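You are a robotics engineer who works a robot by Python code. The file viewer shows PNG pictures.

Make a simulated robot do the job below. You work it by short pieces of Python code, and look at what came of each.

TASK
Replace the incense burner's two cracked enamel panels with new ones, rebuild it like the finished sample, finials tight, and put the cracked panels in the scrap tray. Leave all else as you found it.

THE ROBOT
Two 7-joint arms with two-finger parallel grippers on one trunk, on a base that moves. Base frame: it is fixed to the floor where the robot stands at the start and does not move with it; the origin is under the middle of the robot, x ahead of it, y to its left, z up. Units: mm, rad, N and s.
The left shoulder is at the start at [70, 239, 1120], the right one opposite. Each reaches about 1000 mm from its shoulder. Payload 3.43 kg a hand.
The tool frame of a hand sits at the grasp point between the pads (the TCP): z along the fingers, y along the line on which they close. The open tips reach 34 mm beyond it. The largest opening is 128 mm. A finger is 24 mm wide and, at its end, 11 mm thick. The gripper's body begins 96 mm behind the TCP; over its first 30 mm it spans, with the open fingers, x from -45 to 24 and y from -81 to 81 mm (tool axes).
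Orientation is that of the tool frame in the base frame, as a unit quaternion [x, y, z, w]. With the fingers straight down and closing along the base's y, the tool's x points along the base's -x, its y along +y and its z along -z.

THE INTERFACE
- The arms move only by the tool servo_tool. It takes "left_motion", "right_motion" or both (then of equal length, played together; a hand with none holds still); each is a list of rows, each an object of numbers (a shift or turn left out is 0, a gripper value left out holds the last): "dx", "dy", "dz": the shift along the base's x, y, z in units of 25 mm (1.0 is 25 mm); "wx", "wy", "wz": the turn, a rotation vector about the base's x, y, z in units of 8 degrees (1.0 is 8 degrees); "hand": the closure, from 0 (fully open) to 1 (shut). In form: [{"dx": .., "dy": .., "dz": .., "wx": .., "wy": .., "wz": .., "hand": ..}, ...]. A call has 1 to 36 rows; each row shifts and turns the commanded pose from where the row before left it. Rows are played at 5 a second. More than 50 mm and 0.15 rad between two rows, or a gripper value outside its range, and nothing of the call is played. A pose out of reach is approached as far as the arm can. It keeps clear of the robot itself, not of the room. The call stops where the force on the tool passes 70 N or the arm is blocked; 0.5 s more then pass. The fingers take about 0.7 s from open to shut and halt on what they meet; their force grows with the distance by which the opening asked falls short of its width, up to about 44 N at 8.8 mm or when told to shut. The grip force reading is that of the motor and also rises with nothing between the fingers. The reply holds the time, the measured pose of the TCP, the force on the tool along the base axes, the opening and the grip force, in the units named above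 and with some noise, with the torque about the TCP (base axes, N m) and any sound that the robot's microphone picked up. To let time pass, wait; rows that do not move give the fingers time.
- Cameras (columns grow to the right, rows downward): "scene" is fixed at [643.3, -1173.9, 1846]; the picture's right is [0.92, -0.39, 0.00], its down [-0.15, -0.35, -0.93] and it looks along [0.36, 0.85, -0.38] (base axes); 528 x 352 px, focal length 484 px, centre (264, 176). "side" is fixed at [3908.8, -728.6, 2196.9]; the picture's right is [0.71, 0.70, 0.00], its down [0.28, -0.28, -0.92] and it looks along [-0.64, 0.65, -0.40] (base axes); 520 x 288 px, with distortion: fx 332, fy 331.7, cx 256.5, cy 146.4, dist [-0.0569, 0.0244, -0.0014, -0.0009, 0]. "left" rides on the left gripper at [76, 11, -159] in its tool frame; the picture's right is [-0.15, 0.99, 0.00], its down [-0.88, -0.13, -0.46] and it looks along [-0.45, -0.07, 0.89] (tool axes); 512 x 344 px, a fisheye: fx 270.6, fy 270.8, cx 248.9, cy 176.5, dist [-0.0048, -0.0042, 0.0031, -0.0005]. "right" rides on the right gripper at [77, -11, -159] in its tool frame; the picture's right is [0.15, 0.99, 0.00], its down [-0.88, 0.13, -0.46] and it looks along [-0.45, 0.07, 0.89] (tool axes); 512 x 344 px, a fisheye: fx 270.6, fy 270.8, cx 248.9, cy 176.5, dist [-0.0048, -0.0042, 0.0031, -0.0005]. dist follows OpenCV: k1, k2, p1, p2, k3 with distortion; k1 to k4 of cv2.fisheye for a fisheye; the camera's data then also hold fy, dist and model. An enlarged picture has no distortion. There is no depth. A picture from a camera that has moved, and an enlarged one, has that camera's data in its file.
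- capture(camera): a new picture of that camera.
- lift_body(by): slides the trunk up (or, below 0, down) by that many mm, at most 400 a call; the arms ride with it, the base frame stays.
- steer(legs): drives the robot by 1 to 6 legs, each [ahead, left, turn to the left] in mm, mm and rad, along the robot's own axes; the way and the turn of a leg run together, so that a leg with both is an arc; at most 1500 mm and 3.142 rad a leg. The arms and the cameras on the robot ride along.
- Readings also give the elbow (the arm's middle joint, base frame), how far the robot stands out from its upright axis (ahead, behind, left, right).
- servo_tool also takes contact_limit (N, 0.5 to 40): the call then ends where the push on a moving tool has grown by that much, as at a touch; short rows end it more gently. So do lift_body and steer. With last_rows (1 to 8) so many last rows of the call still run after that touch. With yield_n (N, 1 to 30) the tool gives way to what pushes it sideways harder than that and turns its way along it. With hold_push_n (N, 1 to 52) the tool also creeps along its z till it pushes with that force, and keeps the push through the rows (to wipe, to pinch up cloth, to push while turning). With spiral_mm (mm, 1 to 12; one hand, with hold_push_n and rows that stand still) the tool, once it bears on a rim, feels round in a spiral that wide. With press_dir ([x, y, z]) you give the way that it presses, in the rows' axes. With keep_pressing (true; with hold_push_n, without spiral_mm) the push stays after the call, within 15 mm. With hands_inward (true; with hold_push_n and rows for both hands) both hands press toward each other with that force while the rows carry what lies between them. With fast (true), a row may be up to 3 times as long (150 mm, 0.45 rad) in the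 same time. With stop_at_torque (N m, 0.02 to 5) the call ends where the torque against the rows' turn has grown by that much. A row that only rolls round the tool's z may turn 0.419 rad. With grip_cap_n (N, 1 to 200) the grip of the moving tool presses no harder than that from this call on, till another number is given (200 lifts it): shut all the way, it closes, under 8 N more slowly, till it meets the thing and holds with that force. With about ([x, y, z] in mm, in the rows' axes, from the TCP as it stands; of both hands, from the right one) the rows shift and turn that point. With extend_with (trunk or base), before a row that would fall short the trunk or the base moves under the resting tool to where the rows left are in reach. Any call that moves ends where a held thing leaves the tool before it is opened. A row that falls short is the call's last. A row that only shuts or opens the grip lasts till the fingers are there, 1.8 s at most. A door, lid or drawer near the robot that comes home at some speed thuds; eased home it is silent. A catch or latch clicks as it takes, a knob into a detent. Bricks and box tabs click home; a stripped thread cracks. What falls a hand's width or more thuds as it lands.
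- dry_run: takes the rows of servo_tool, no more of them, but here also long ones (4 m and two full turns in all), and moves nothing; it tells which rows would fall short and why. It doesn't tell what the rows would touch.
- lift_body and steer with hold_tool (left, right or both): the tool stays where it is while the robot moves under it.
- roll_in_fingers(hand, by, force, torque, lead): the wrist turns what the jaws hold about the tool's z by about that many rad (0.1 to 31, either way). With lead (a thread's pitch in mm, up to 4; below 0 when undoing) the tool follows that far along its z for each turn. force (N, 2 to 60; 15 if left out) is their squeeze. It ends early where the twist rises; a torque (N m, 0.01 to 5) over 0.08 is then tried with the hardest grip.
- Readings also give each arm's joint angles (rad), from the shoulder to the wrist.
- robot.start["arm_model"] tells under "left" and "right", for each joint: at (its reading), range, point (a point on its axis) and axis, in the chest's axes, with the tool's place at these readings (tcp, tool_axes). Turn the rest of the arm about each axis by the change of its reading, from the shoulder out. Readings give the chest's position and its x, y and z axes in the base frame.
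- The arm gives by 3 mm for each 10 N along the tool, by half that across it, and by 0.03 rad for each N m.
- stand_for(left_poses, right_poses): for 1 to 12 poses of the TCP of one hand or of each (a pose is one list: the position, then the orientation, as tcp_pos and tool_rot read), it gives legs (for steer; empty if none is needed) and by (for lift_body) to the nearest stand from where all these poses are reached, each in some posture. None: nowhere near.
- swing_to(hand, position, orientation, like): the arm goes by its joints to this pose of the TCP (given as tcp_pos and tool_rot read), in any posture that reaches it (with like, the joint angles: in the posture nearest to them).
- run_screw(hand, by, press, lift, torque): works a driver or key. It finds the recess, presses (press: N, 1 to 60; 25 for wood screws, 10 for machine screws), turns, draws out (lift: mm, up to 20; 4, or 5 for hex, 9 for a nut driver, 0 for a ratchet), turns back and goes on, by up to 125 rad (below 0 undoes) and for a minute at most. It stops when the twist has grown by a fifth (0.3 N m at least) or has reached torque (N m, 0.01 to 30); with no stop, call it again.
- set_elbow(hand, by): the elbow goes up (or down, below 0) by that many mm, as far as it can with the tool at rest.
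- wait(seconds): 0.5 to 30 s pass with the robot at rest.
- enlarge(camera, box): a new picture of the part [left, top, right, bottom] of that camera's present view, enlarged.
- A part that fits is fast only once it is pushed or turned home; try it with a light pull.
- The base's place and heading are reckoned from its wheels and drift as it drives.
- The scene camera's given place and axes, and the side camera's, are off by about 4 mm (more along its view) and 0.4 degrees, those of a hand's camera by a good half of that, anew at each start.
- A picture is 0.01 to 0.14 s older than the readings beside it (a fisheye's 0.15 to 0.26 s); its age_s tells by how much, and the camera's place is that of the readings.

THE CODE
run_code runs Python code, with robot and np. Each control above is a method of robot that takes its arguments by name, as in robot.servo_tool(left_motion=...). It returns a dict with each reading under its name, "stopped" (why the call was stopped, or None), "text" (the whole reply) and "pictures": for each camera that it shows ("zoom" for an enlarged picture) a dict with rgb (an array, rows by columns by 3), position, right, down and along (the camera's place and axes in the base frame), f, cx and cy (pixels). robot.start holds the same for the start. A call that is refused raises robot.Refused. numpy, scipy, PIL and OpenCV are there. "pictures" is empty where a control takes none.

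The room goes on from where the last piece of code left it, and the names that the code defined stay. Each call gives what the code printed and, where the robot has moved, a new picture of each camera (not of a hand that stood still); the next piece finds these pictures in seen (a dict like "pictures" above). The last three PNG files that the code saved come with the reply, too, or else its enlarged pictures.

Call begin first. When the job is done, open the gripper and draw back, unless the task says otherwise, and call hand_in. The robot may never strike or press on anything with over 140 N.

Request:
begin()

```text
The code runs in /workdir/runs/start0.
t: 0.0
left_tcp_pos: [591.3, 302.3, 1113.6]
left_tool_rot: [0.0, 1.0, 0.0, -0.001]
left_contact_force: [-0.6, -0.1, 0.4]
left_wrist_torque: [0.01, -0.01, 0.02]
left_finger_gap: 128.3
left_gripper_force: 0.1
left_joint angles: [1.799, 0.798, -1.271, 1.656, -1.356, 2.011, -2.211]
left_elbow: [381.8, 526.3, 1202.5]
right_tcp_pos: [483.8, -197.1, 1127.2]
right_tool_rot: [0.0, 1.0, 0.0, -0.002]
right_contact_force: [-0.1, 1.3, 0.8]
right_wrist_torque: [0.0, 0.01, 0.01]
right_finger_gap: 128.1
right_gripper_force: 0.1
right_joint angles: [1.794, 0.691, -1.134, 1.988, -1.147, 2.009, -1.71]
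right_elbow: [404.5, -488.8, 1211.1]
trunk travel left (down, up): [-600.0, 340.0]
robot x, y, heading: [1.1, 0.2, 0.001]
stands out: [649.0, 299.0, 607.0, 570.0]
chest position: [4.8, 0.4, 1118.9]
chest axes: [[1.0, 0.0, -0.0041], [0.0, 1.0, -0.0003], [0.0041, 0.0003, 1.0]]
at 0 s; pictures: scene, right, left, side
```

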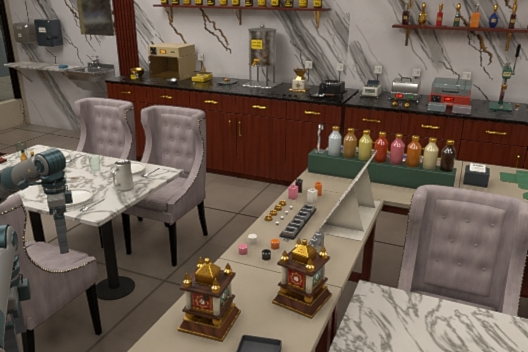

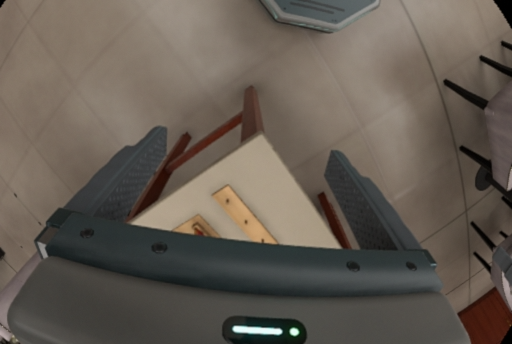

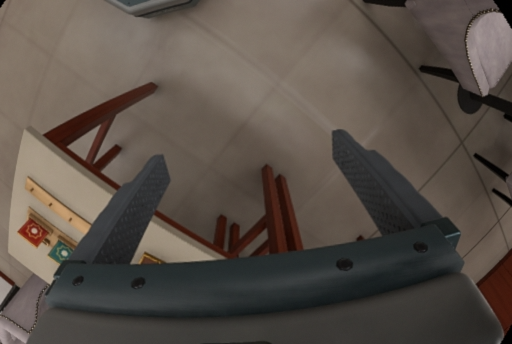

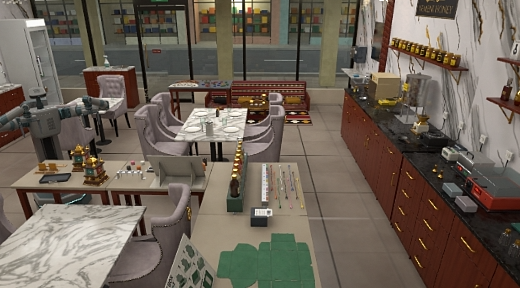

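```python
from PIL import Image
import numpy as np
def save(p,name,scale=1):
    im=Image.fromarray(np.asarray(p['rgb']).astype('uint8'))
    if scale!=1: im=im.resize((int(im.width*scale),int(im.height*scale)),Image.LANCZOS)
    im.save(name)
r=robot.enlarge(camera='scene',box=[160,230,345,352]); save(r['pictures']['zoom'],'a.png')
print({k:v for k,v in r['pictures']['zoom'].items() if k!='rgb'}, r['pictures']['zoom']['rgb'].shape)
r=robot.enlarge(camera='side',box=[10,130,130,200]); save(r['pictures']['zoom'],'b.png')
r=robot.enlarge(camera='scene',box=[220,150,400,270]); save(r['pictures']['zoom'],'c.png')
print(robot.start.keys()); print(robot.start['arm_model'])
```

```text
{'position': array([  643.3, -1173.9,  1846. ]), 'right': array([ 0.9202, -0.3914,  0.    ]), 'down': array([-0.1485, -0.3492, -0.9252]), 'along': array([ 0.3621,  0.8514, -0.3795]), 'f': 1380.1, 'cx': 296.8, 'cy': -150.3, 'age_s': 0.079} (352, 528, 3)
dict_keys(['stopped', 'text', 't', 'left_tcp_pos', 'left_tool_rot', 'left_contact_force', 'left_wrist_torque', 'left_finger_gap', 'left_gripper_force', 'left_joint angles', 'left_elbow', 'right_tcp_pos', 'right_tool_rot', 'right_contact_force', 'right_wrist_torque', 'right_finger_gap', 'right_gripper_force', 'right_joint angles', 'right_elbow', 'trunk travel left (down, up)', 'robot x, y, heading', 'stands out', 'chest position', 'chest axes', 'pictures', 'arm_model'])
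{'left': {'at': [1.80013, 0.79814, -1.27077, 1.65632, -1.3556, 2.01097, -2.21081], 'range': [[-1.15192, 2.96706], [-0.40143, 2.56563], [-2.56563, 2.56563], [0.03491, 2.51327], [-2.86234, 2.86234], [-2.00713, 2.00713], [-3.00197, 3.00197]], 'point': [[65.4, 163.0, 0.7], [65.4, 239.1, 0.7], [152.7, 331.1, 21.5], [375.8, 524.1, 84.5], [457.4, 467.3, 137.4], [580.3, 301.2, 235.8], [580.7, 301.2, 180.8]], 'axis': [[0.0, -1.0, -0.0003], [-0.2314, -0.0003, 0.9729], [-0.6791, -0.716, -0.1617], [0.4269, -0.206, -0.8805], [-0.5369, 0.7258, -0.4301], [0.8021, 0.5972, 0.0066], [-0.0079, -0.0004, 1.0]], 'slides': [False, False, False, False, False, False, False], 'tcp': [582.1, 301.3, -0.2], 'tool_axes': [[-1.0, 0.0001, -0.0079], [0.0001, 1.0, 0.0004], [0.0079, 0.0004, -1.0]]}, 'right': {'at': [1.79472, 0.69115, -1.13481, 1.98741, -1.1472, 2.00905, -1.71112], 'range': [[-1.15192, 2.96706], [-0.40143, 2.56563], [-2.56563, 2.56563], [0.03491, 2.51327], [-2.86234, 2.86234], [-2.00713, 2.00713], [-3.00197, 3.00197]], 'point': [[65.4, -163.6, 0.6], [65.4, -239.8, 0.6], [161.8, -321.7, 22.9], [402.2, -490.1, 92.8], [444.1, -403.3, 151.0], [472.4, -198.1, 248.4], [472.8, -198.1, 193.4]], 'axis': [[0.0, -1.0, -0.0003], [0.2261, 0.0003, -0.9741], [0.7505, -0.6375, 0.174], [-0.4672, -0.3256, 0.822], [0.1237, 0.8965, 0.4254], [-0.9901, 0.1401, -0.0072], [0.0073, 0.0002, -1.0]], 'slides': [False, False, False, False, False, False, False], 'tcp': [474.1, -198.1, 12.4], 'tool_axes': [[-1.0, 0.0002, -0.0073], [0.0002, 1.0, 0.0002], [0.0073, 0.0002, -1.0]]}}
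at 0 s; pictures: a.png, b.png, c.png
```

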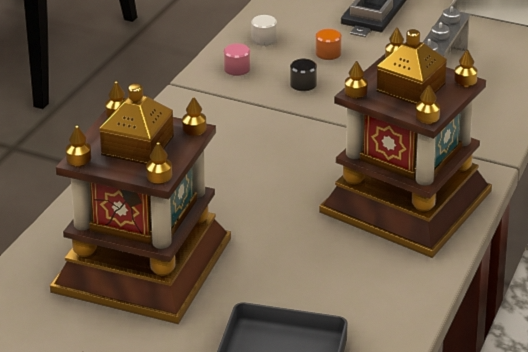

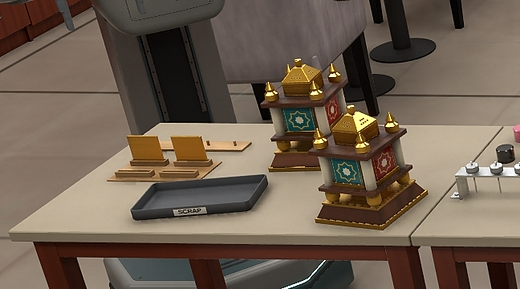

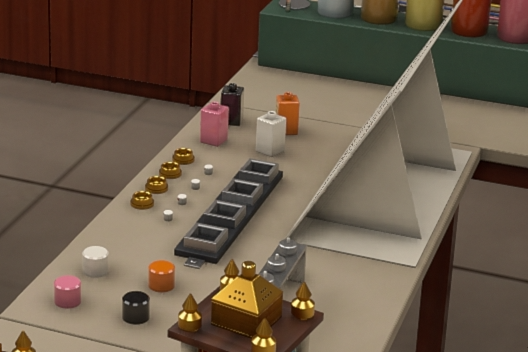

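```python
import cv2
from scipy.spatial.transform import Rotation as Rot
np.set_printoptions(precision=3,suppress=True,linewidth=150)
def camR(p): return np.array([p['right'],p['down'],p['along']],float).T
def ray(p,u,v):
    fx=p['f']; fy=p.get('fy',fx)
    if 'dist' in p and p['dist'] is not None:
        K=np.array([[fx,0,p['cx']],[0,fy,p['cy']],[0,0,1.]]); D=np.array(p['dist'],float)
        pt=np.array([[[u,v]]],float)
        if len(D)==4: x,y=cv2.fisheye.undistortPoints(pt,K,D)[0,0]
        else: x,y=cv2.undistortPoints(pt,K,D)[0,0]
    else: x=(u-p['cx'])/fx; y=(v-p['cy'])/fy
    d=camR(p)@np.array([x,y,1.]); return np.array(p['position'],float), d/np.linalg.norm(d)
def proj(p,X):
    X=np.atleast_2d(np.array(X,float)); c=(X-np.array(p['position']))@camR(p)
    fx=p['f']; fy=p.get('fy',fx)
    if 'dist' in p and p['dist'] is not None:
        K=np.array([[fx,0,p['cx']],[0,fy,p['cy']],[0,0,1.]]); D=np.array(p['dist'],float)
        if len(D)==4: return cv2.fisheye.projectPoints(c.reshape(-1,1,3),np.zeros(3),np.zeros(3),K,D)[0].reshape(-1,2)
        return cv2.projectPoints(c.reshape(-1,1,3),np.zeros(3),np.zeros(3),K,D)[0].reshape(-1,2)
    return np.c_[c[:,0]/c[:,2]*fx+p['cx'],c[:,1]/c[:,2]*fy+p['cy']]
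def tri(*obs):
    A=np.zeros((3,3));b=np.zeros(3);rs=[]
    for p,u,v in obs:
        o,d=ray(p,u,v);M=np.eye(3)-np.outer(d,d);A+=M;b+=M@o;rs.append((o,M))
    X=np.linalg.solve(A,b); return X,[round(float(np.linalg.norm(M@(X-o))),1) for o,M in rs]
def onz(p,u,v,z):
    o,d=ray(p,u,v); return o+d*(z-o[2])/d[2]
P0=robot.start['pictures']
print({k:v for k,v in P0['right'].items() if k!='rgb'})
zs=robot.enlarge(camera='scene',box=[160,230,345,352])['pictures']['zoom']
zd=robot.enlarge(camera='side',box=[10,130,130,200])['pictures']['zoom']
print(tri((zs,135,90),(zd,298,61)))
print(tri((zs,414,35),(zd,351,108)))
print(tri((zs,434,258),(zd,384,230)))
print(tri((zs,178,323),(zd,270,170)))
print(tri((P0['right'],263,133),(P0['left'],27,126)))
for z in [720,750,780]:
    print(z,onz(P0['right'],263,133,z),onz(P0['left'],27,126,z),onz(zd,10,233,z),onz(zd,410,238,z),onz(zd,160,123,z))
```

```text
{'position': array([ 407.6, -209.2, 1287.5]), 'right': array([-0.144,  0.99 , -0.001]), 'down': array([0.88 , 0.128, 0.456]), 'along': array([ 0.452,  0.065, -0.89 ]), 'f': 270.6, 'cx': 248.9, 'cy': 176.5, 'fy': 270.8, 'dist': array([-0.005, -0.004,  0.003, -0.001]), 'model': 'fisheye', 'age_s': 0.181}
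(array([ 973.29 ,   42.023, 1067.492]), [6.2, 6.2])
(array([1296.11 ,   29.989, 1067.545]), [6.6, 6.6])
(array([1317.614,   20.156,  782.55 ]), [27.1, 27.1])
(array([977.012, -63.319, 845.156]), [7.7, 7.7])
(array([ 545.709, -164.875,  844.569]), [0.3, 0.3])
720 [ 585.    -152.479  720.   ] [ 554.149 -303.621  720.   ] [ 601.66  -487.285  720.   ] [1236.419  109.788  720.   ] [ 222.611 -100.282  720.   ]
750 [ 575.622 -155.478  750.   ] [ 552.038 -270.166  750.   ] [ 668.838 -492.187  750.   ] [1290.702   92.758  750.   ] [ 297.487 -113.044  750.   ]
780 [ 566.244 -158.476  780.   ] [ 549.926 -236.711  780.   ] [ 736.015 -497.088  780.   ] [1344.986   75.728  780.   ] [ 372.364 -125.807  780.   ]
at 0 s; pictures: 005_zoom.png, 006_zoom.png
```

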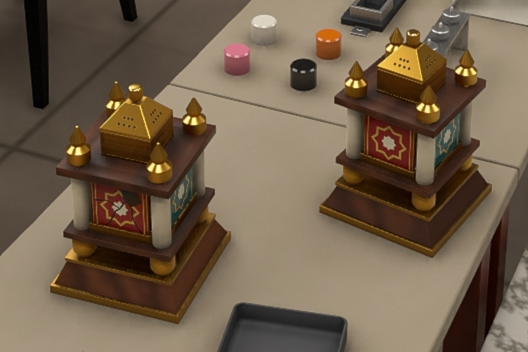

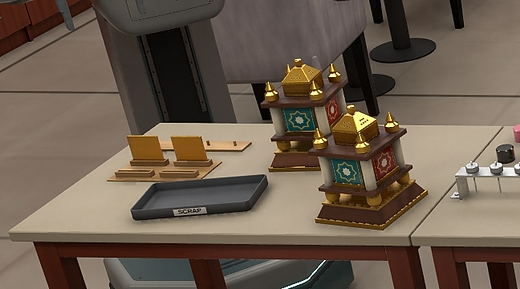

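```python
z=845
for n,(u,v) in dict(c1=(10,233),c2=(412,238),c3=(160,123),c4=(503,127),tray1=(131,215),tray2=(250,208),tray3=(268,180),tray4=(153,187),rack1=(108,180),rack2=(202,178),rack3=(222,162),strip=(246,149)).items():
    print(n,onz(zd,u,v,z))
print('scene')
for n,(u,v) in dict(b1=(52,292),b2=(178,323),b3=(230,239),s1=(320,213),s2=(434,258),s3=(492,190),tedge=(170,84),tedge2=(520,165),t=(0,260)).items():
    print(n,onz(zs,u,v,z))
for n,(u,v) in dict(c=(263,133),e1=(130,220),e2=(338,245),s1=(212,194),s2=(227,185)).items():
    print(n,onz(P0['right'],u,v,z))
for n,(u,v) in dict(c=(27,126),e1=(8,250),e2=(225,257)).items():
    print(n,onz(P0['left'],u,v,z))
r=robot.enlarge(camera='side',box=[0,60,200,220]); save(r['pictures']['zoom'],'b.png')
r=robot.enlarge(camera='left',box=[0,160,120,280]); save(r['pictures']['zoom'],'c.png')
```

```text
c1 [ 881.566 -507.709  845.   ]
c2 [1465.391   41.583  845.   ]
c3 [ 534.598 -153.46   845.   ]
c4 [1119.731  394.425  845.   ]
tray1 [ 970.793 -320.051  845.   ]
tray2 [1111.257 -141.364  845.   ]
tray3 [1008.943  -73.93   845.   ]
tray4 [ 869.878 -254.518  845.   ]
rack1 [ 767.02  -312.657  845.   ]
rack2 [ 899.287 -169.588  845.   ]
rack3 [ 849.327 -115.816  845.   ]
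strip [819.226 -58.111 845.   ]
scene
b1 [867.313  23.892 845.   ]
b2 [976.531 -74.435 845.   ]
b3 [1074.143   32.402  845.   ]
s1 [1187.101   35.71   845.   ]
s2 [1271.047  -87.145  845.   ]
s3 [1393.904   -4.367  845.   ]
tedge [1114.059  370.918  845.   ]
tedge2 [1451.379   26.07   845.   ]
t [826.898  98.083 845.   ]
c [ 545.925 -164.973  845.   ]
e1 [ 775.247 -418.277  845.   ]
e2 [775.498  47.932 845.   ]
s1 [ 679.714 -241.369  845.   ]
s2 [ 655.847 -214.834  845.   ]
c [ 545.35  -164.225  845.   ]
e1 [ 883.123 -531.189  845.   ]
e2 [918.88  201.732 845.   ]
at 0 s; pictures: b.png, c.png
```

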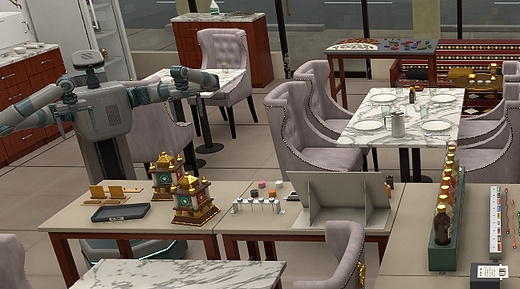

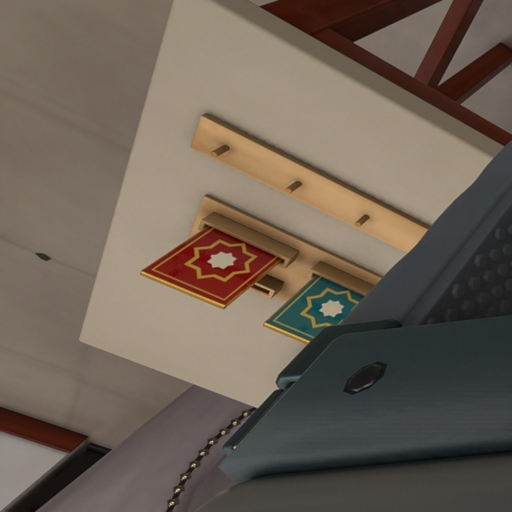

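```python
S=P0['scene']
for n,(u,v) in dict(chairleg=(98,336),tablefoot=(117,287),ch2=(173,266),ch3=(203,237)).items(): print(n,onz(S,u,v,0))
print('seat',onz(S,96,262,470),onz(S,50,275,470))
L=P0['left']
for n,(u,v) in dict(l1=(421,68),l2=(367,2),foot=(470,100),l3=(474,155),tleg=(154,86),tleg2=(267,167),tleg3=(283,177),base=(140,16),base2=(197,0)).items(): print(n,onz(L,u,v,0))
R_=P0['right']
for n,(u,v) in dict(l1=(445,82),l2=(461,148),l3=(480,58),tleg=(251,88),base=(332,32),base2=(277,22),b3=(378,5)).items(): print(n,onz(R_,u,v,0))
r=robot.enlarge(camera='scene',box=[0,130,300,352]); save(r['pictures']['zoom'],'a.png',1.5)
r=robot.enlarge(camera='side',box=[0,70,140,240]); save(r['pictures']['zoom'],'b.png',2)
```

```text
chairleg [ 635.496 1169.176    0.   ]
tablefoot [ 793.952 1602.688    0.   ]
ch2 [1183.055 1703.974    0.   ]
ch3 [1488.904 2013.33     0.   ]
seat [ 683.817 1166.358  470.   ] [ 460.684 1131.391  470.   ]
l1 [ 656.42  1208.113    0.   ]
l2 [320.974 908.439  -0.   ]
foot [ 839.766 1615.079    0.   ]
l3 [1217.585 1731.987    0.   ]
tleg [ 604.888 -164.335    0.   ]
tleg2 [1117.528  320.631    0.   ]
tleg3 [1187.983  398.43     0.   ]
base [ 245.059 -165.037    0.   ]
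base2 [240.488 117.289   0.   ]
l1 [309.665 892.425   0.   ]
l2 [ 660.675 1204.297    0.   ]
l3 [  68.536 1144.823    0.   ]
tleg [ 594.822 -172.815    0.   ]
base [252.811 160.699   0.   ]
base2 [ 261.852 -102.149    0.   ]
b3 [ 45.208 370.615   0.   ]
at 0 s; pictures: a.png, b.png
```

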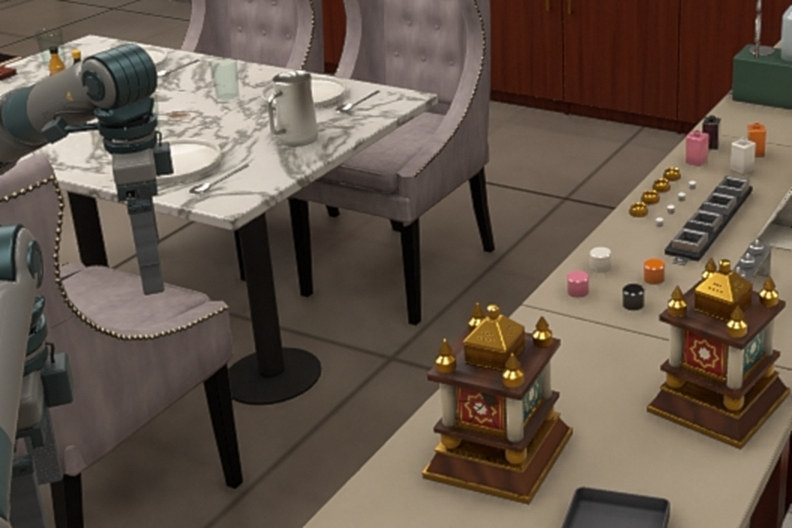

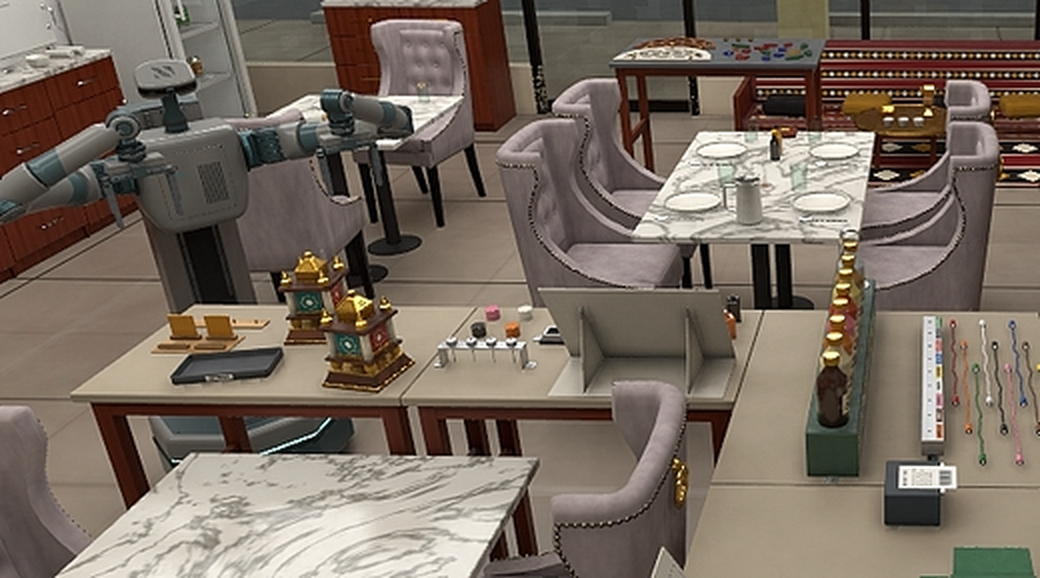

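```python
r=robot.lift_body(by=180); print(r['stopped'])
r=robot.steer(legs=[[0,0,-0.815],[0,635,0],[50,0,0]]); print(r['text'])
```

```text
None
t: 9.9
left_tcp_pos: [1129.5, 171.0, 1295.2]
left_tool_rot: [0.401, 0.916, 0.0, -0.001]
left_contact_force: [0.5, 0.2, -0.2]
left_wrist_torque: [0.02, -0.01, -0.02]
left_finger_gap: 128.3
left_gripper_force: 0.0
left_joint angles: [1.806, 0.798, -1.272, 1.653, -1.351, 2.014, -2.211]
left_elbow: [1152.9, 474.5, 1378.4]
right_tcp_pos: [689.9, -88.3, 1308.3]
right_tool_rot: [0.402, 0.916, 0.0, 0.0]
right_contact_force: [0.5, -0.8, 0.3]
right_wrist_torque: [0.03, 0.03, -0.02]
right_finger_gap: 128.1
right_gripper_force: 0.1
right_joint angles: [1.801, 0.689, -1.134, 1.983, -1.141, 2.012, -1.71]
right_elbow: [421.2, -230.1, 1390.8]
trunk travel left (down, up): [-777.0, 163.0]
robot x, y, heading: [509.9, 401.5, -0.825]
stands out: [647.0, 299.0, 607.0, 570.0]
chest position: [510.8, 397.2, 1296.0]
chest axes: [[0.6768, -0.7361, -0.003], [0.7362, 0.6768, -0.0003], [0.0022, -0.002, 1.0]]
at 10 s; pictures: scene, right, left, side
```

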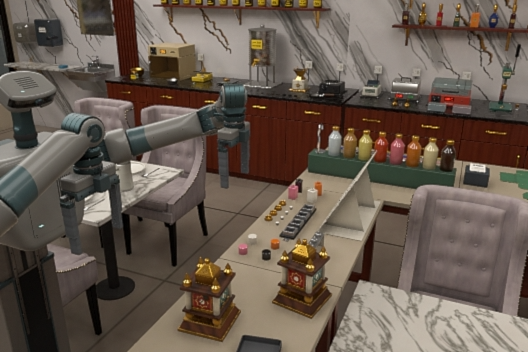

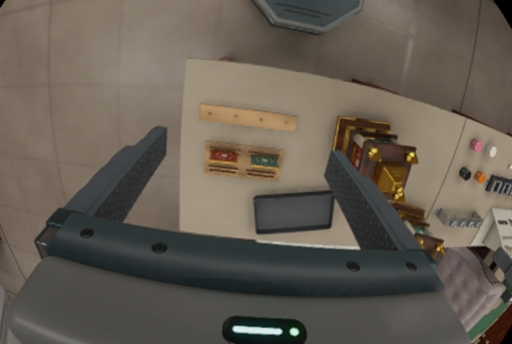

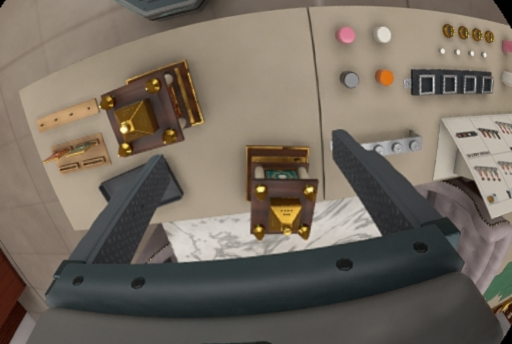

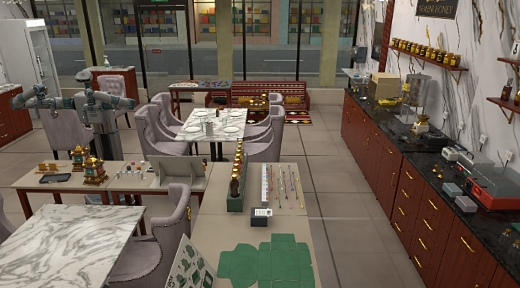

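```python
def zoom(cam,box,name,scale=1.5):
    p=robot.enlarge(camera=cam,box=[int(b) for b in box])['pictures']['zoom']; save(p,name,scale); return p
z1=zoom('right',[180,80,310,200],'a.png')
z2=zoom('left',[85,50,215,170],'b.png')
z3=zoom('left',[230,135,340,245],'c.png')
print(z1['rgb'].shape,z2['rgb'].shape,z3['rgb'].shape)
print({k:v for k,v in z1.items() if k!='rgb'})
```

```text
(512, 512, 3) (512, 512, 3) (512, 512, 3)
{'position': array([ 629.2,  -39.8, 1468. ]), 'right': array([ 0.629,  0.778, -0.001]), 'down': array([ 0.693, -0.559,  0.455]), 'along': array([ 0.354, -0.287, -0.89 ]), 'f': 998.2, 'cx': 271.7, 'cy': 401.9, 'age_s': 0.176}
at 10 s; pictures: a.png, b.png, c.png
```

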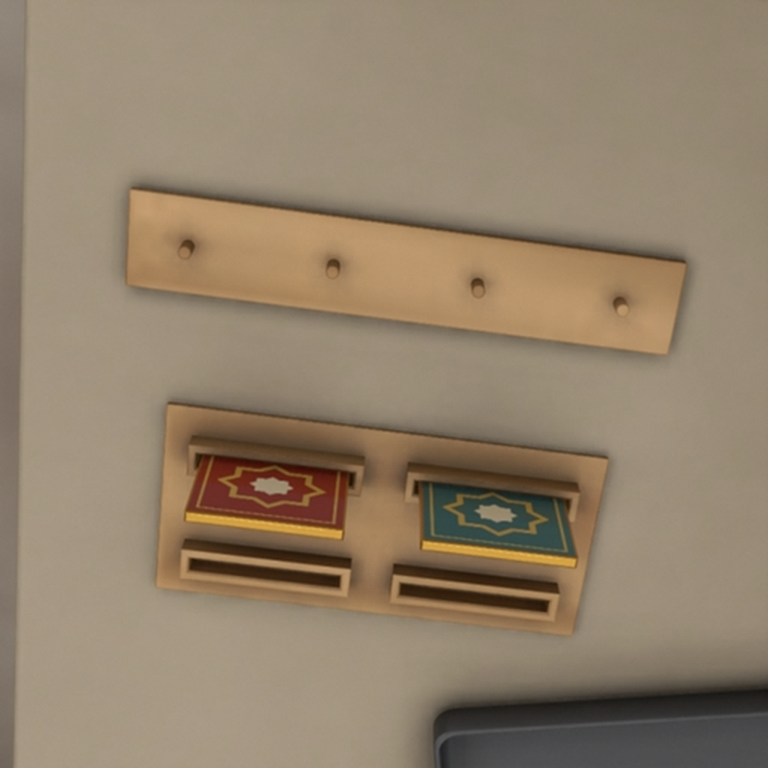

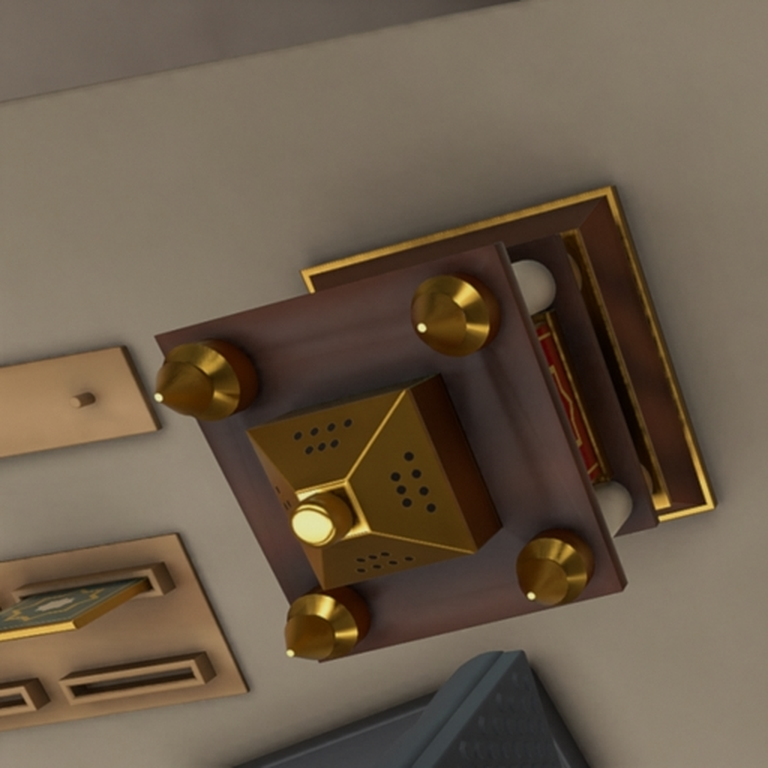

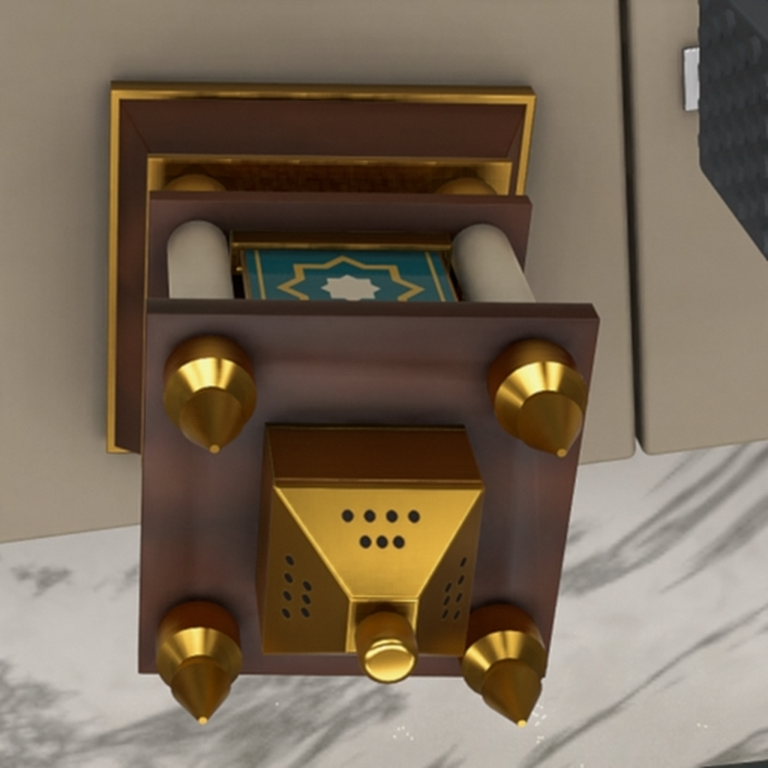

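```python
z4=zoom('scene',[175,255,245,340],'a.png',2)
z5=zoom('side',[62,140,116,188],'b.png',2.5)
z6=zoom('scene',[268,232,338,317],'c.png',2)
```

```text
at 10 s; pictures: a.png, b.png, c.png
```

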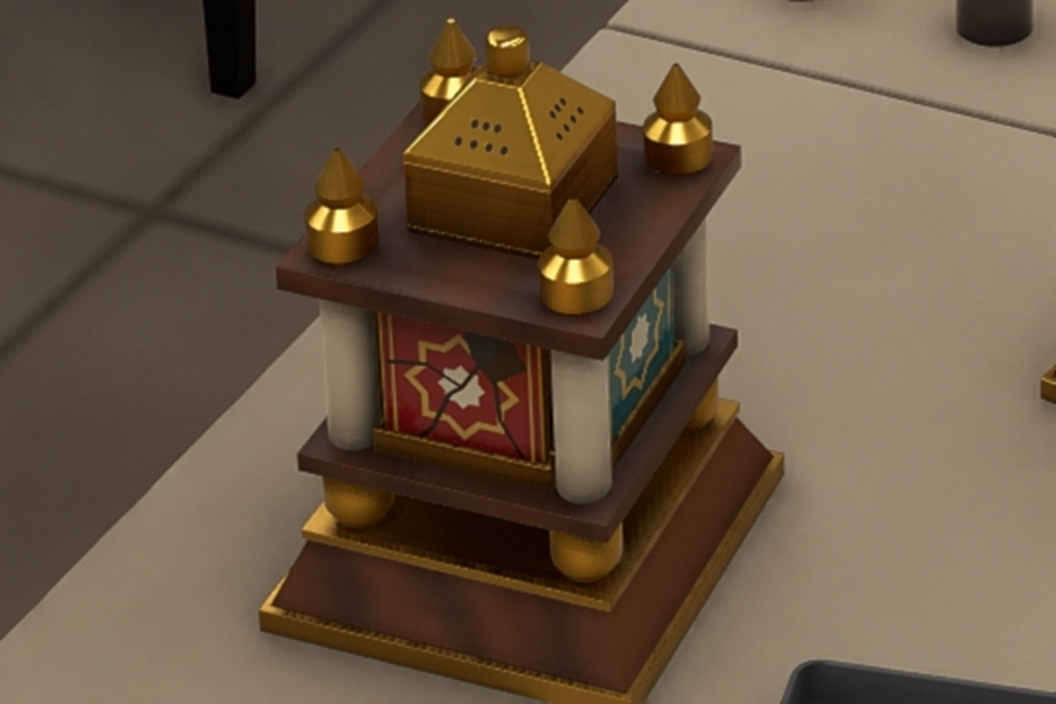

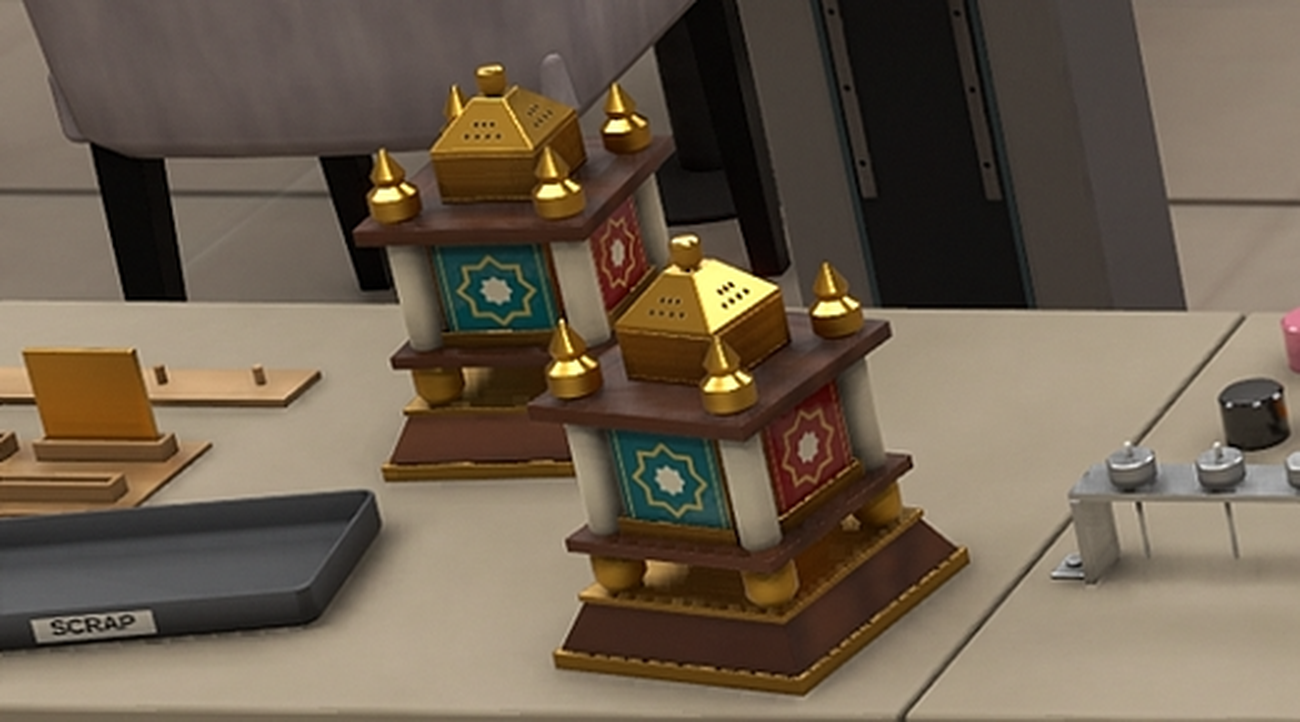

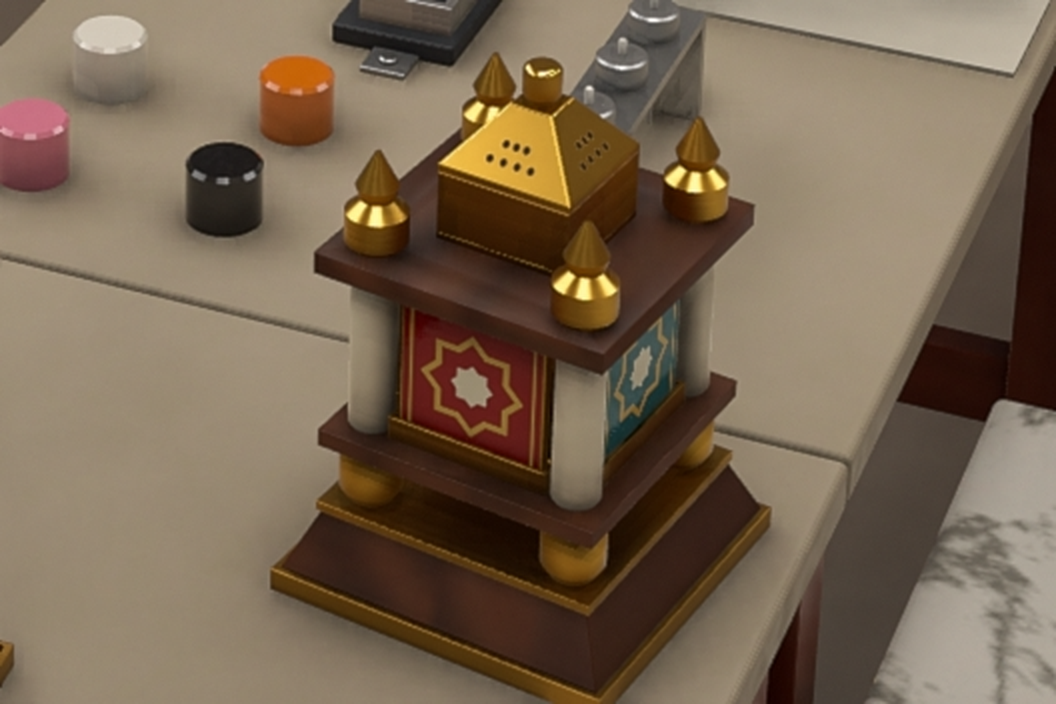

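```python
H=-0.825; O=np.array([510.,401.,0]); RT=Rot.from_euler('z',H).as_matrix()
def T2B(p): return O+RT@np.array(p,float)
def B2T(p): return (np.array(p,float)-O)@RT
R0=np.diag([-1.,1,-1])
def ori(yaw=0,pitch=0,roll=0):
    # degrees, table frame; pitch>0: fingers lean forward (toward -tool x)
    return RT@Rot.from_euler('z',yaw,degrees=True).as_matrix()@Rot.from_euler('y',-pitch,degrees=True).as_matrix()@Rot.from_euler('x',roll,degrees=True).as_matrix()@R0
last={}
def upd(r):
    for k,v in r.items():
        if k not in('pictures',): last[k]=v
    return r
upd(robot.wait(seconds=0.5))
def pose(h): return np.array(last[h+'_tcp_pos'],float), Rot.from_quat(last[h+'_tool_rot']).as_matrix()
def ypr(Rm):
    e=Rot.from_matrix(RT.T@Rm@R0.T).as_euler('ZYX',degrees=True); return np.array([e[0],-e[1],e[2]])
def st(h):
    p,Rm=pose(h)
    print(h,'T',B2T(p).round(1),'ypr',ypr(Rm).round(1),'F',(np.array(last[h+'_contact_force'])@RT).round(1),'Tq',(np.array(last[h+'_wrist_torque'])@RT).round(2),'gap',last[h+'_finger_gap'],'gf',last[h+'_gripper_force'],'j',np.round(last[h+'_joint angles'],2),'stop',last['stopped'])
def mkrows(dp,rv,step=40,astep=0.14,hand=None,n=None):
    if n is None: n=int(max(1,np.ceil(np.linalg.norm(dp)/step),np.ceil(np.linalg.norm(rv)/astep)))
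    u=np.radians(8)
    row=dict(dx=float(dp[0]/n/25),dy=float(dp[1]/n/25),dz=float(dp[2]/n/25),wx=float(rv[0]/n/u),wy=float(rv[1]/n/u),wz=float(rv[2]/n/u))
    if hand is not None: row['hand']=float(hand)
    return [dict(row) for _ in range(n)]
def servo(h,rows,**kw):
    r=None
    for i in range(0,len(rows),36):
        r=upd(robot.servo_tool(**{h+'_motion':rows[i:i+36]},**kw))
        if r['stopped']: print('STOPPED:',r['stopped']); break
    return r
def delta(h,pT,Rm=None):
    p,Rc=pose(h); dp=T2B(pT)-p if pT is not None else np.zeros(3)
    rv=Rot.from_matrix(Rm@Rc.T).as_rotvec() if Rm is not None else np.zeros(3)
    return dp,rv
def move(h,pT,Rm=None,step=40,astep=0.14,hand=None,**kw):
    dp,rv=delta(h,pT,Rm); return servo(h,mkrows(dp,rv,step,astep,hand),**kw)
def rel(h,dT,rvT=(0,0,0),step=40,astep=0.14,hand=None,n=None,**kw):
    return servo(h,mkrows(RT@np.array(dT,float),RT@np.radians(np.array(rvT,float)),step,astep,hand,n),**kw)
def dry(h,pT,Rm=None):
    dp,rv=delta(h,pT,Rm); return robot.dry_run(**{h+'_motion':mkrows(dp,rv)[:36]})['text']
st('left');st('right')
print(dry('left',[400,100,1130],ori(0,25)))
print(dry('left',[578,100,1130],ori(0,0)))
print(dry('right',[578,100,1130],ori(0,0)))
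print(last['text'])
```

```text
left T [ 590.4  299.1 1293.3] ypr [-0.  -0.2 -0.1] F [-0.4 -0.7  0.7] Tq [ 0.04 -0.02  0.03] gap 128.3 gf 0.0 j [ 1.81  0.8  -1.27  1.65 -1.35  2.01 -2.21] stop None
right T [ 482.4 -200.2 1307.9] ypr [-0.1 -0.2  0.1] F [ 0.  -0.3 -0.8] Tq [-0.02 -0.04 -0.03] gap 128.1 gf 0.0 j [ 1.8   0.69 -1.13  1.98 -1.14  2.01 -1.71] stop None
left hand would fall short: row 8, 9 (row 8: joint 4 at its end (1 is at the shoulder); short by 23.0 mm and 0.035 rad; the last pose is in reach with the trunk moved by -150.0 mm; with extend_with the robot looks for a place from which the rows are in reach)
every row is in reach
every row is in reach
t: 10.4
left_tcp_pos: [1130.3, 170.3, 1293.3]
left_tool_rot: [0.401, 0.916, 0.0, -0.002]
left_contact_force: [-0.8, -0.2, 0.7]
left_mean force: [-0.1, 0.02, -0.11]
left_wrist_torque: [0.01, -0.04, 0.03]
left_finger_gap: 128.3
left_gripper_force: 0.0
left_joint angles: [1.806, 0.798, -1.272, 1.653, -1.351, 2.014, -2.211]
left_elbow: [1151.8, 473.9, 1380.4]
right_tcp_pos: [690.3, -89.2, 1307.9]
right_tool_rot: [0.402, 0.916, 0.001, -0.001]
right_contact_force: [-0.2, -0.2, -0.8]
right_mean force: [-0.34, 0.23, -0.11]
right_wrist_torque: [-0.04, -0.01, -0.03]
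right_finger_gap: 128.1
right_gripper_force: 0.0
right_joint angles: [1.801, 0.689, -1.134, 1.984, -1.141, 2.012, -1.71]
right_elbow: [422.1, -231.4, 1387.8]
trunk travel left (down, up): [-777.0, 163.0]
robot x, y, heading: [510.0, 401.4, -0.825]
stands out: [648.0, 299.0, 607.0, 569.0]
chest position: [512.3, 396.7, 1296.9]
chest axes: [[0.6768, -0.7362, -0.0039], [0.7362, 0.6768, -0.0003], [0.0028, -0.0026, 1.0]]
at 10 s; pictures: scene, side
```

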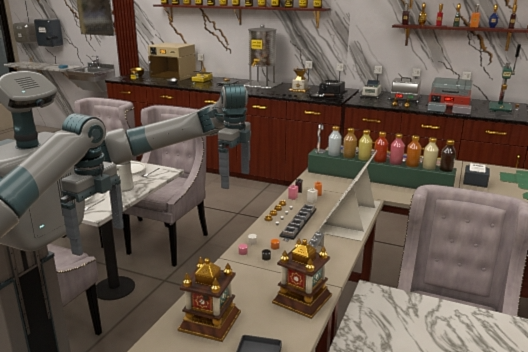

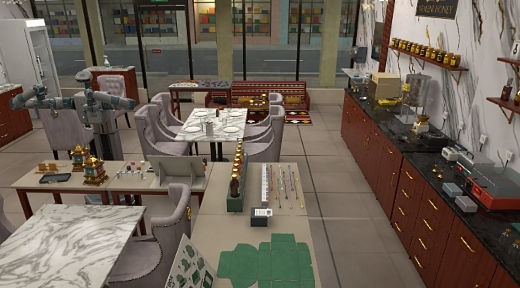

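```python
print(dry('right',[420,60,1130],ori(0,15)))
V={}
def cap(h,name=None):
    r=robot.capture(camera=h); upd(r); p=r['pictures'][h]
    return p
def zoomat(h,XT,half,name,scale=1.5):
    p=cap(h); uv=proj(p,T2B(XT))[0]
    Hh,Ww=p['rgb'].shape[:2]
    u=int(np.clip(round(uv[0]),half,Ww-half)); v=int(np.clip(round(uv[1]),half,Hh-half))
    z=zoom(h,[u-half,v-half,u+half,v+half],name,scale)
    z['tcp']=pose(h); return z
move('right',[420,60,1130],ori(0,15)); upd(robot.wait(seconds=0.6)); st('right')
V['f']=zoomat('right',[578,97,980],75,'a.png',2)
```

```text
every row is in reach
right T [ 419.1   59.3 1129.6] ypr [-0.1 15.2  0.2] F [-0.7 -0.   0.3] Tq [-0.02  0.04  0.01] gap 128.1 gf 0.0 j [ 1.8   0.09 -1.58  2.19 -1.61  1.58 -1.05] stop None
at 13 s; pictures: scene, right, side, a.png
```

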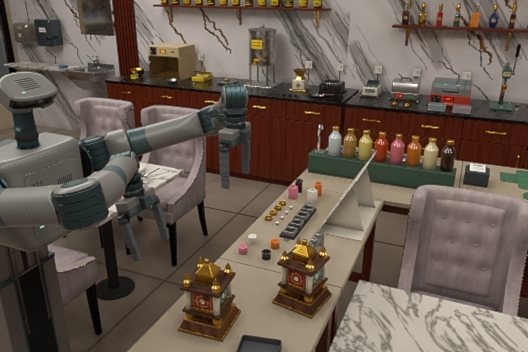

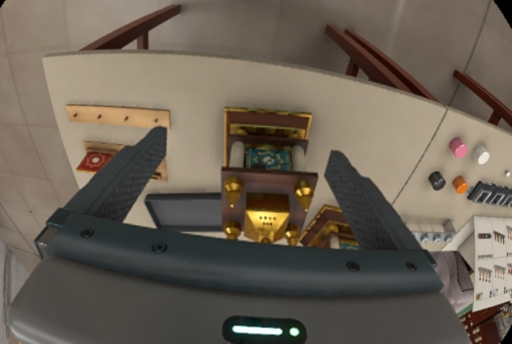

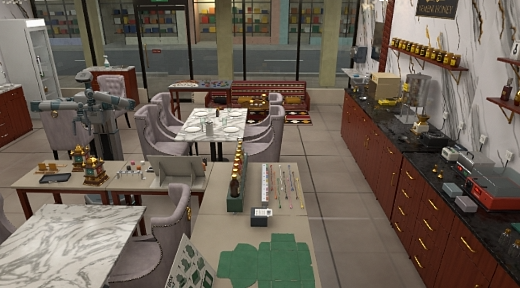

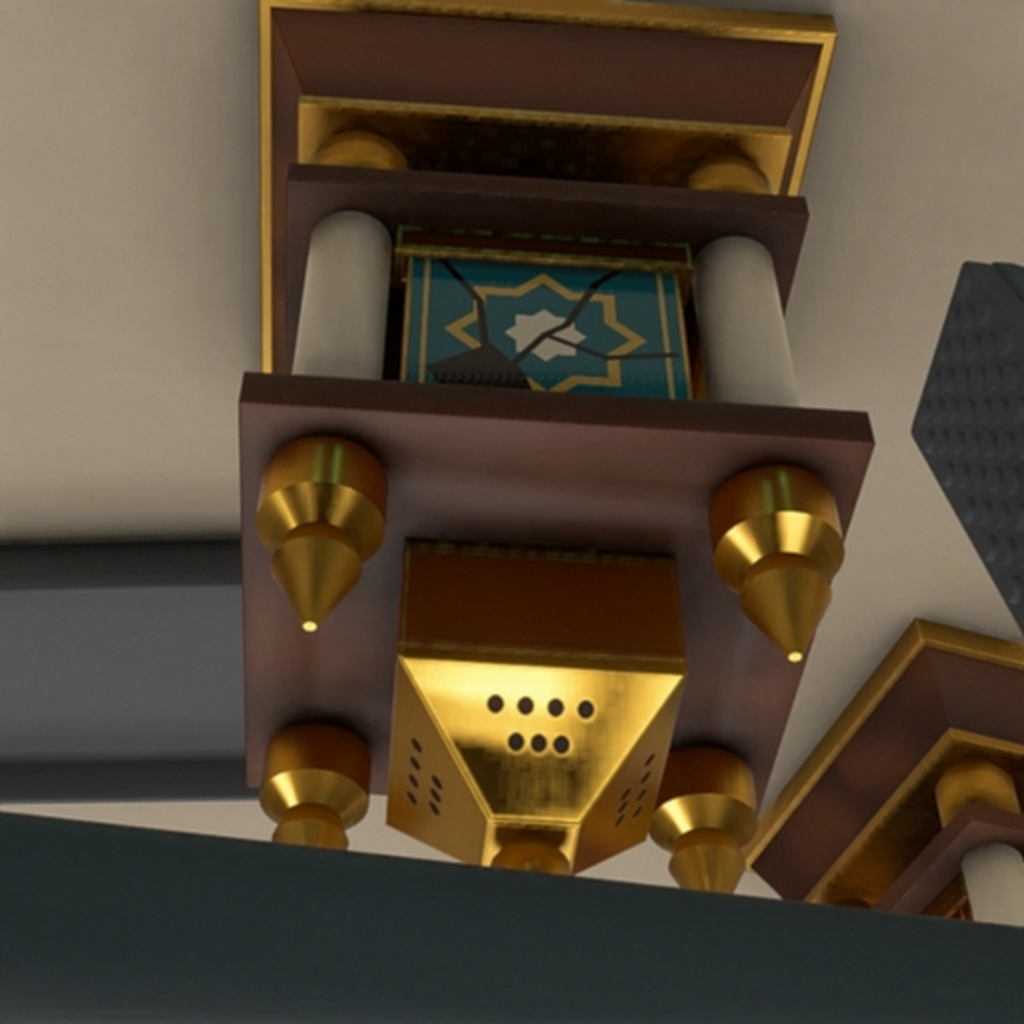

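```python
move('right',[480,80,1160],ori(0,0))
for y,nm in [(0,'a.png'),(-90,'b.png'),(-180,'c.png')]:
    print(dry('right',[578,97,1140],ori(y if y>-180 else -179,0)))
    move('right',[578,97,1140],ori(y if y>-180 else -179,0)); upd(robot.wait(seconds=0.8)); st('right')
    V[y]=zoomat('right',[578,97,1030],85,nm,2)
```

```text
every row is in reach
right T [ 574.5   95.4 1142.7] ypr [-0.   0.1  0. ] F [ 0.6 -1.1  0.2] Tq [-0.01  0.01  0.02] gap 128.1 gf 0.1 j [ 1.72  0.06 -1.53  1.49 -1.44  1.62 -1.7 ] stop None
every row is in reach
right T [ 579.8   98.6 1138.8] ypr [-89.8   0.3  -0.1] F [-0.8 -0.5 -0.2] Tq [ 0.   -0.01  0.01] gap 128.1 gf 0.1 j [ 1.78  0.05 -1.62  1.48 -1.37  1.55 -0.16] stop None
every row is in reach
right T [ 578.3   95.9 1139.8] ypr [-179.1    0.     0.3] F [0.6 0.3 0.5] Tq [-0.01 -0.    0.01] gap 128.1 gf 0.0 j [ 1.85  0.04 -1.73  1.48 -1.28  1.46  1.38] stop None
at 25 s; pictures: scene, right, side, a.png, b.png, c.png
```

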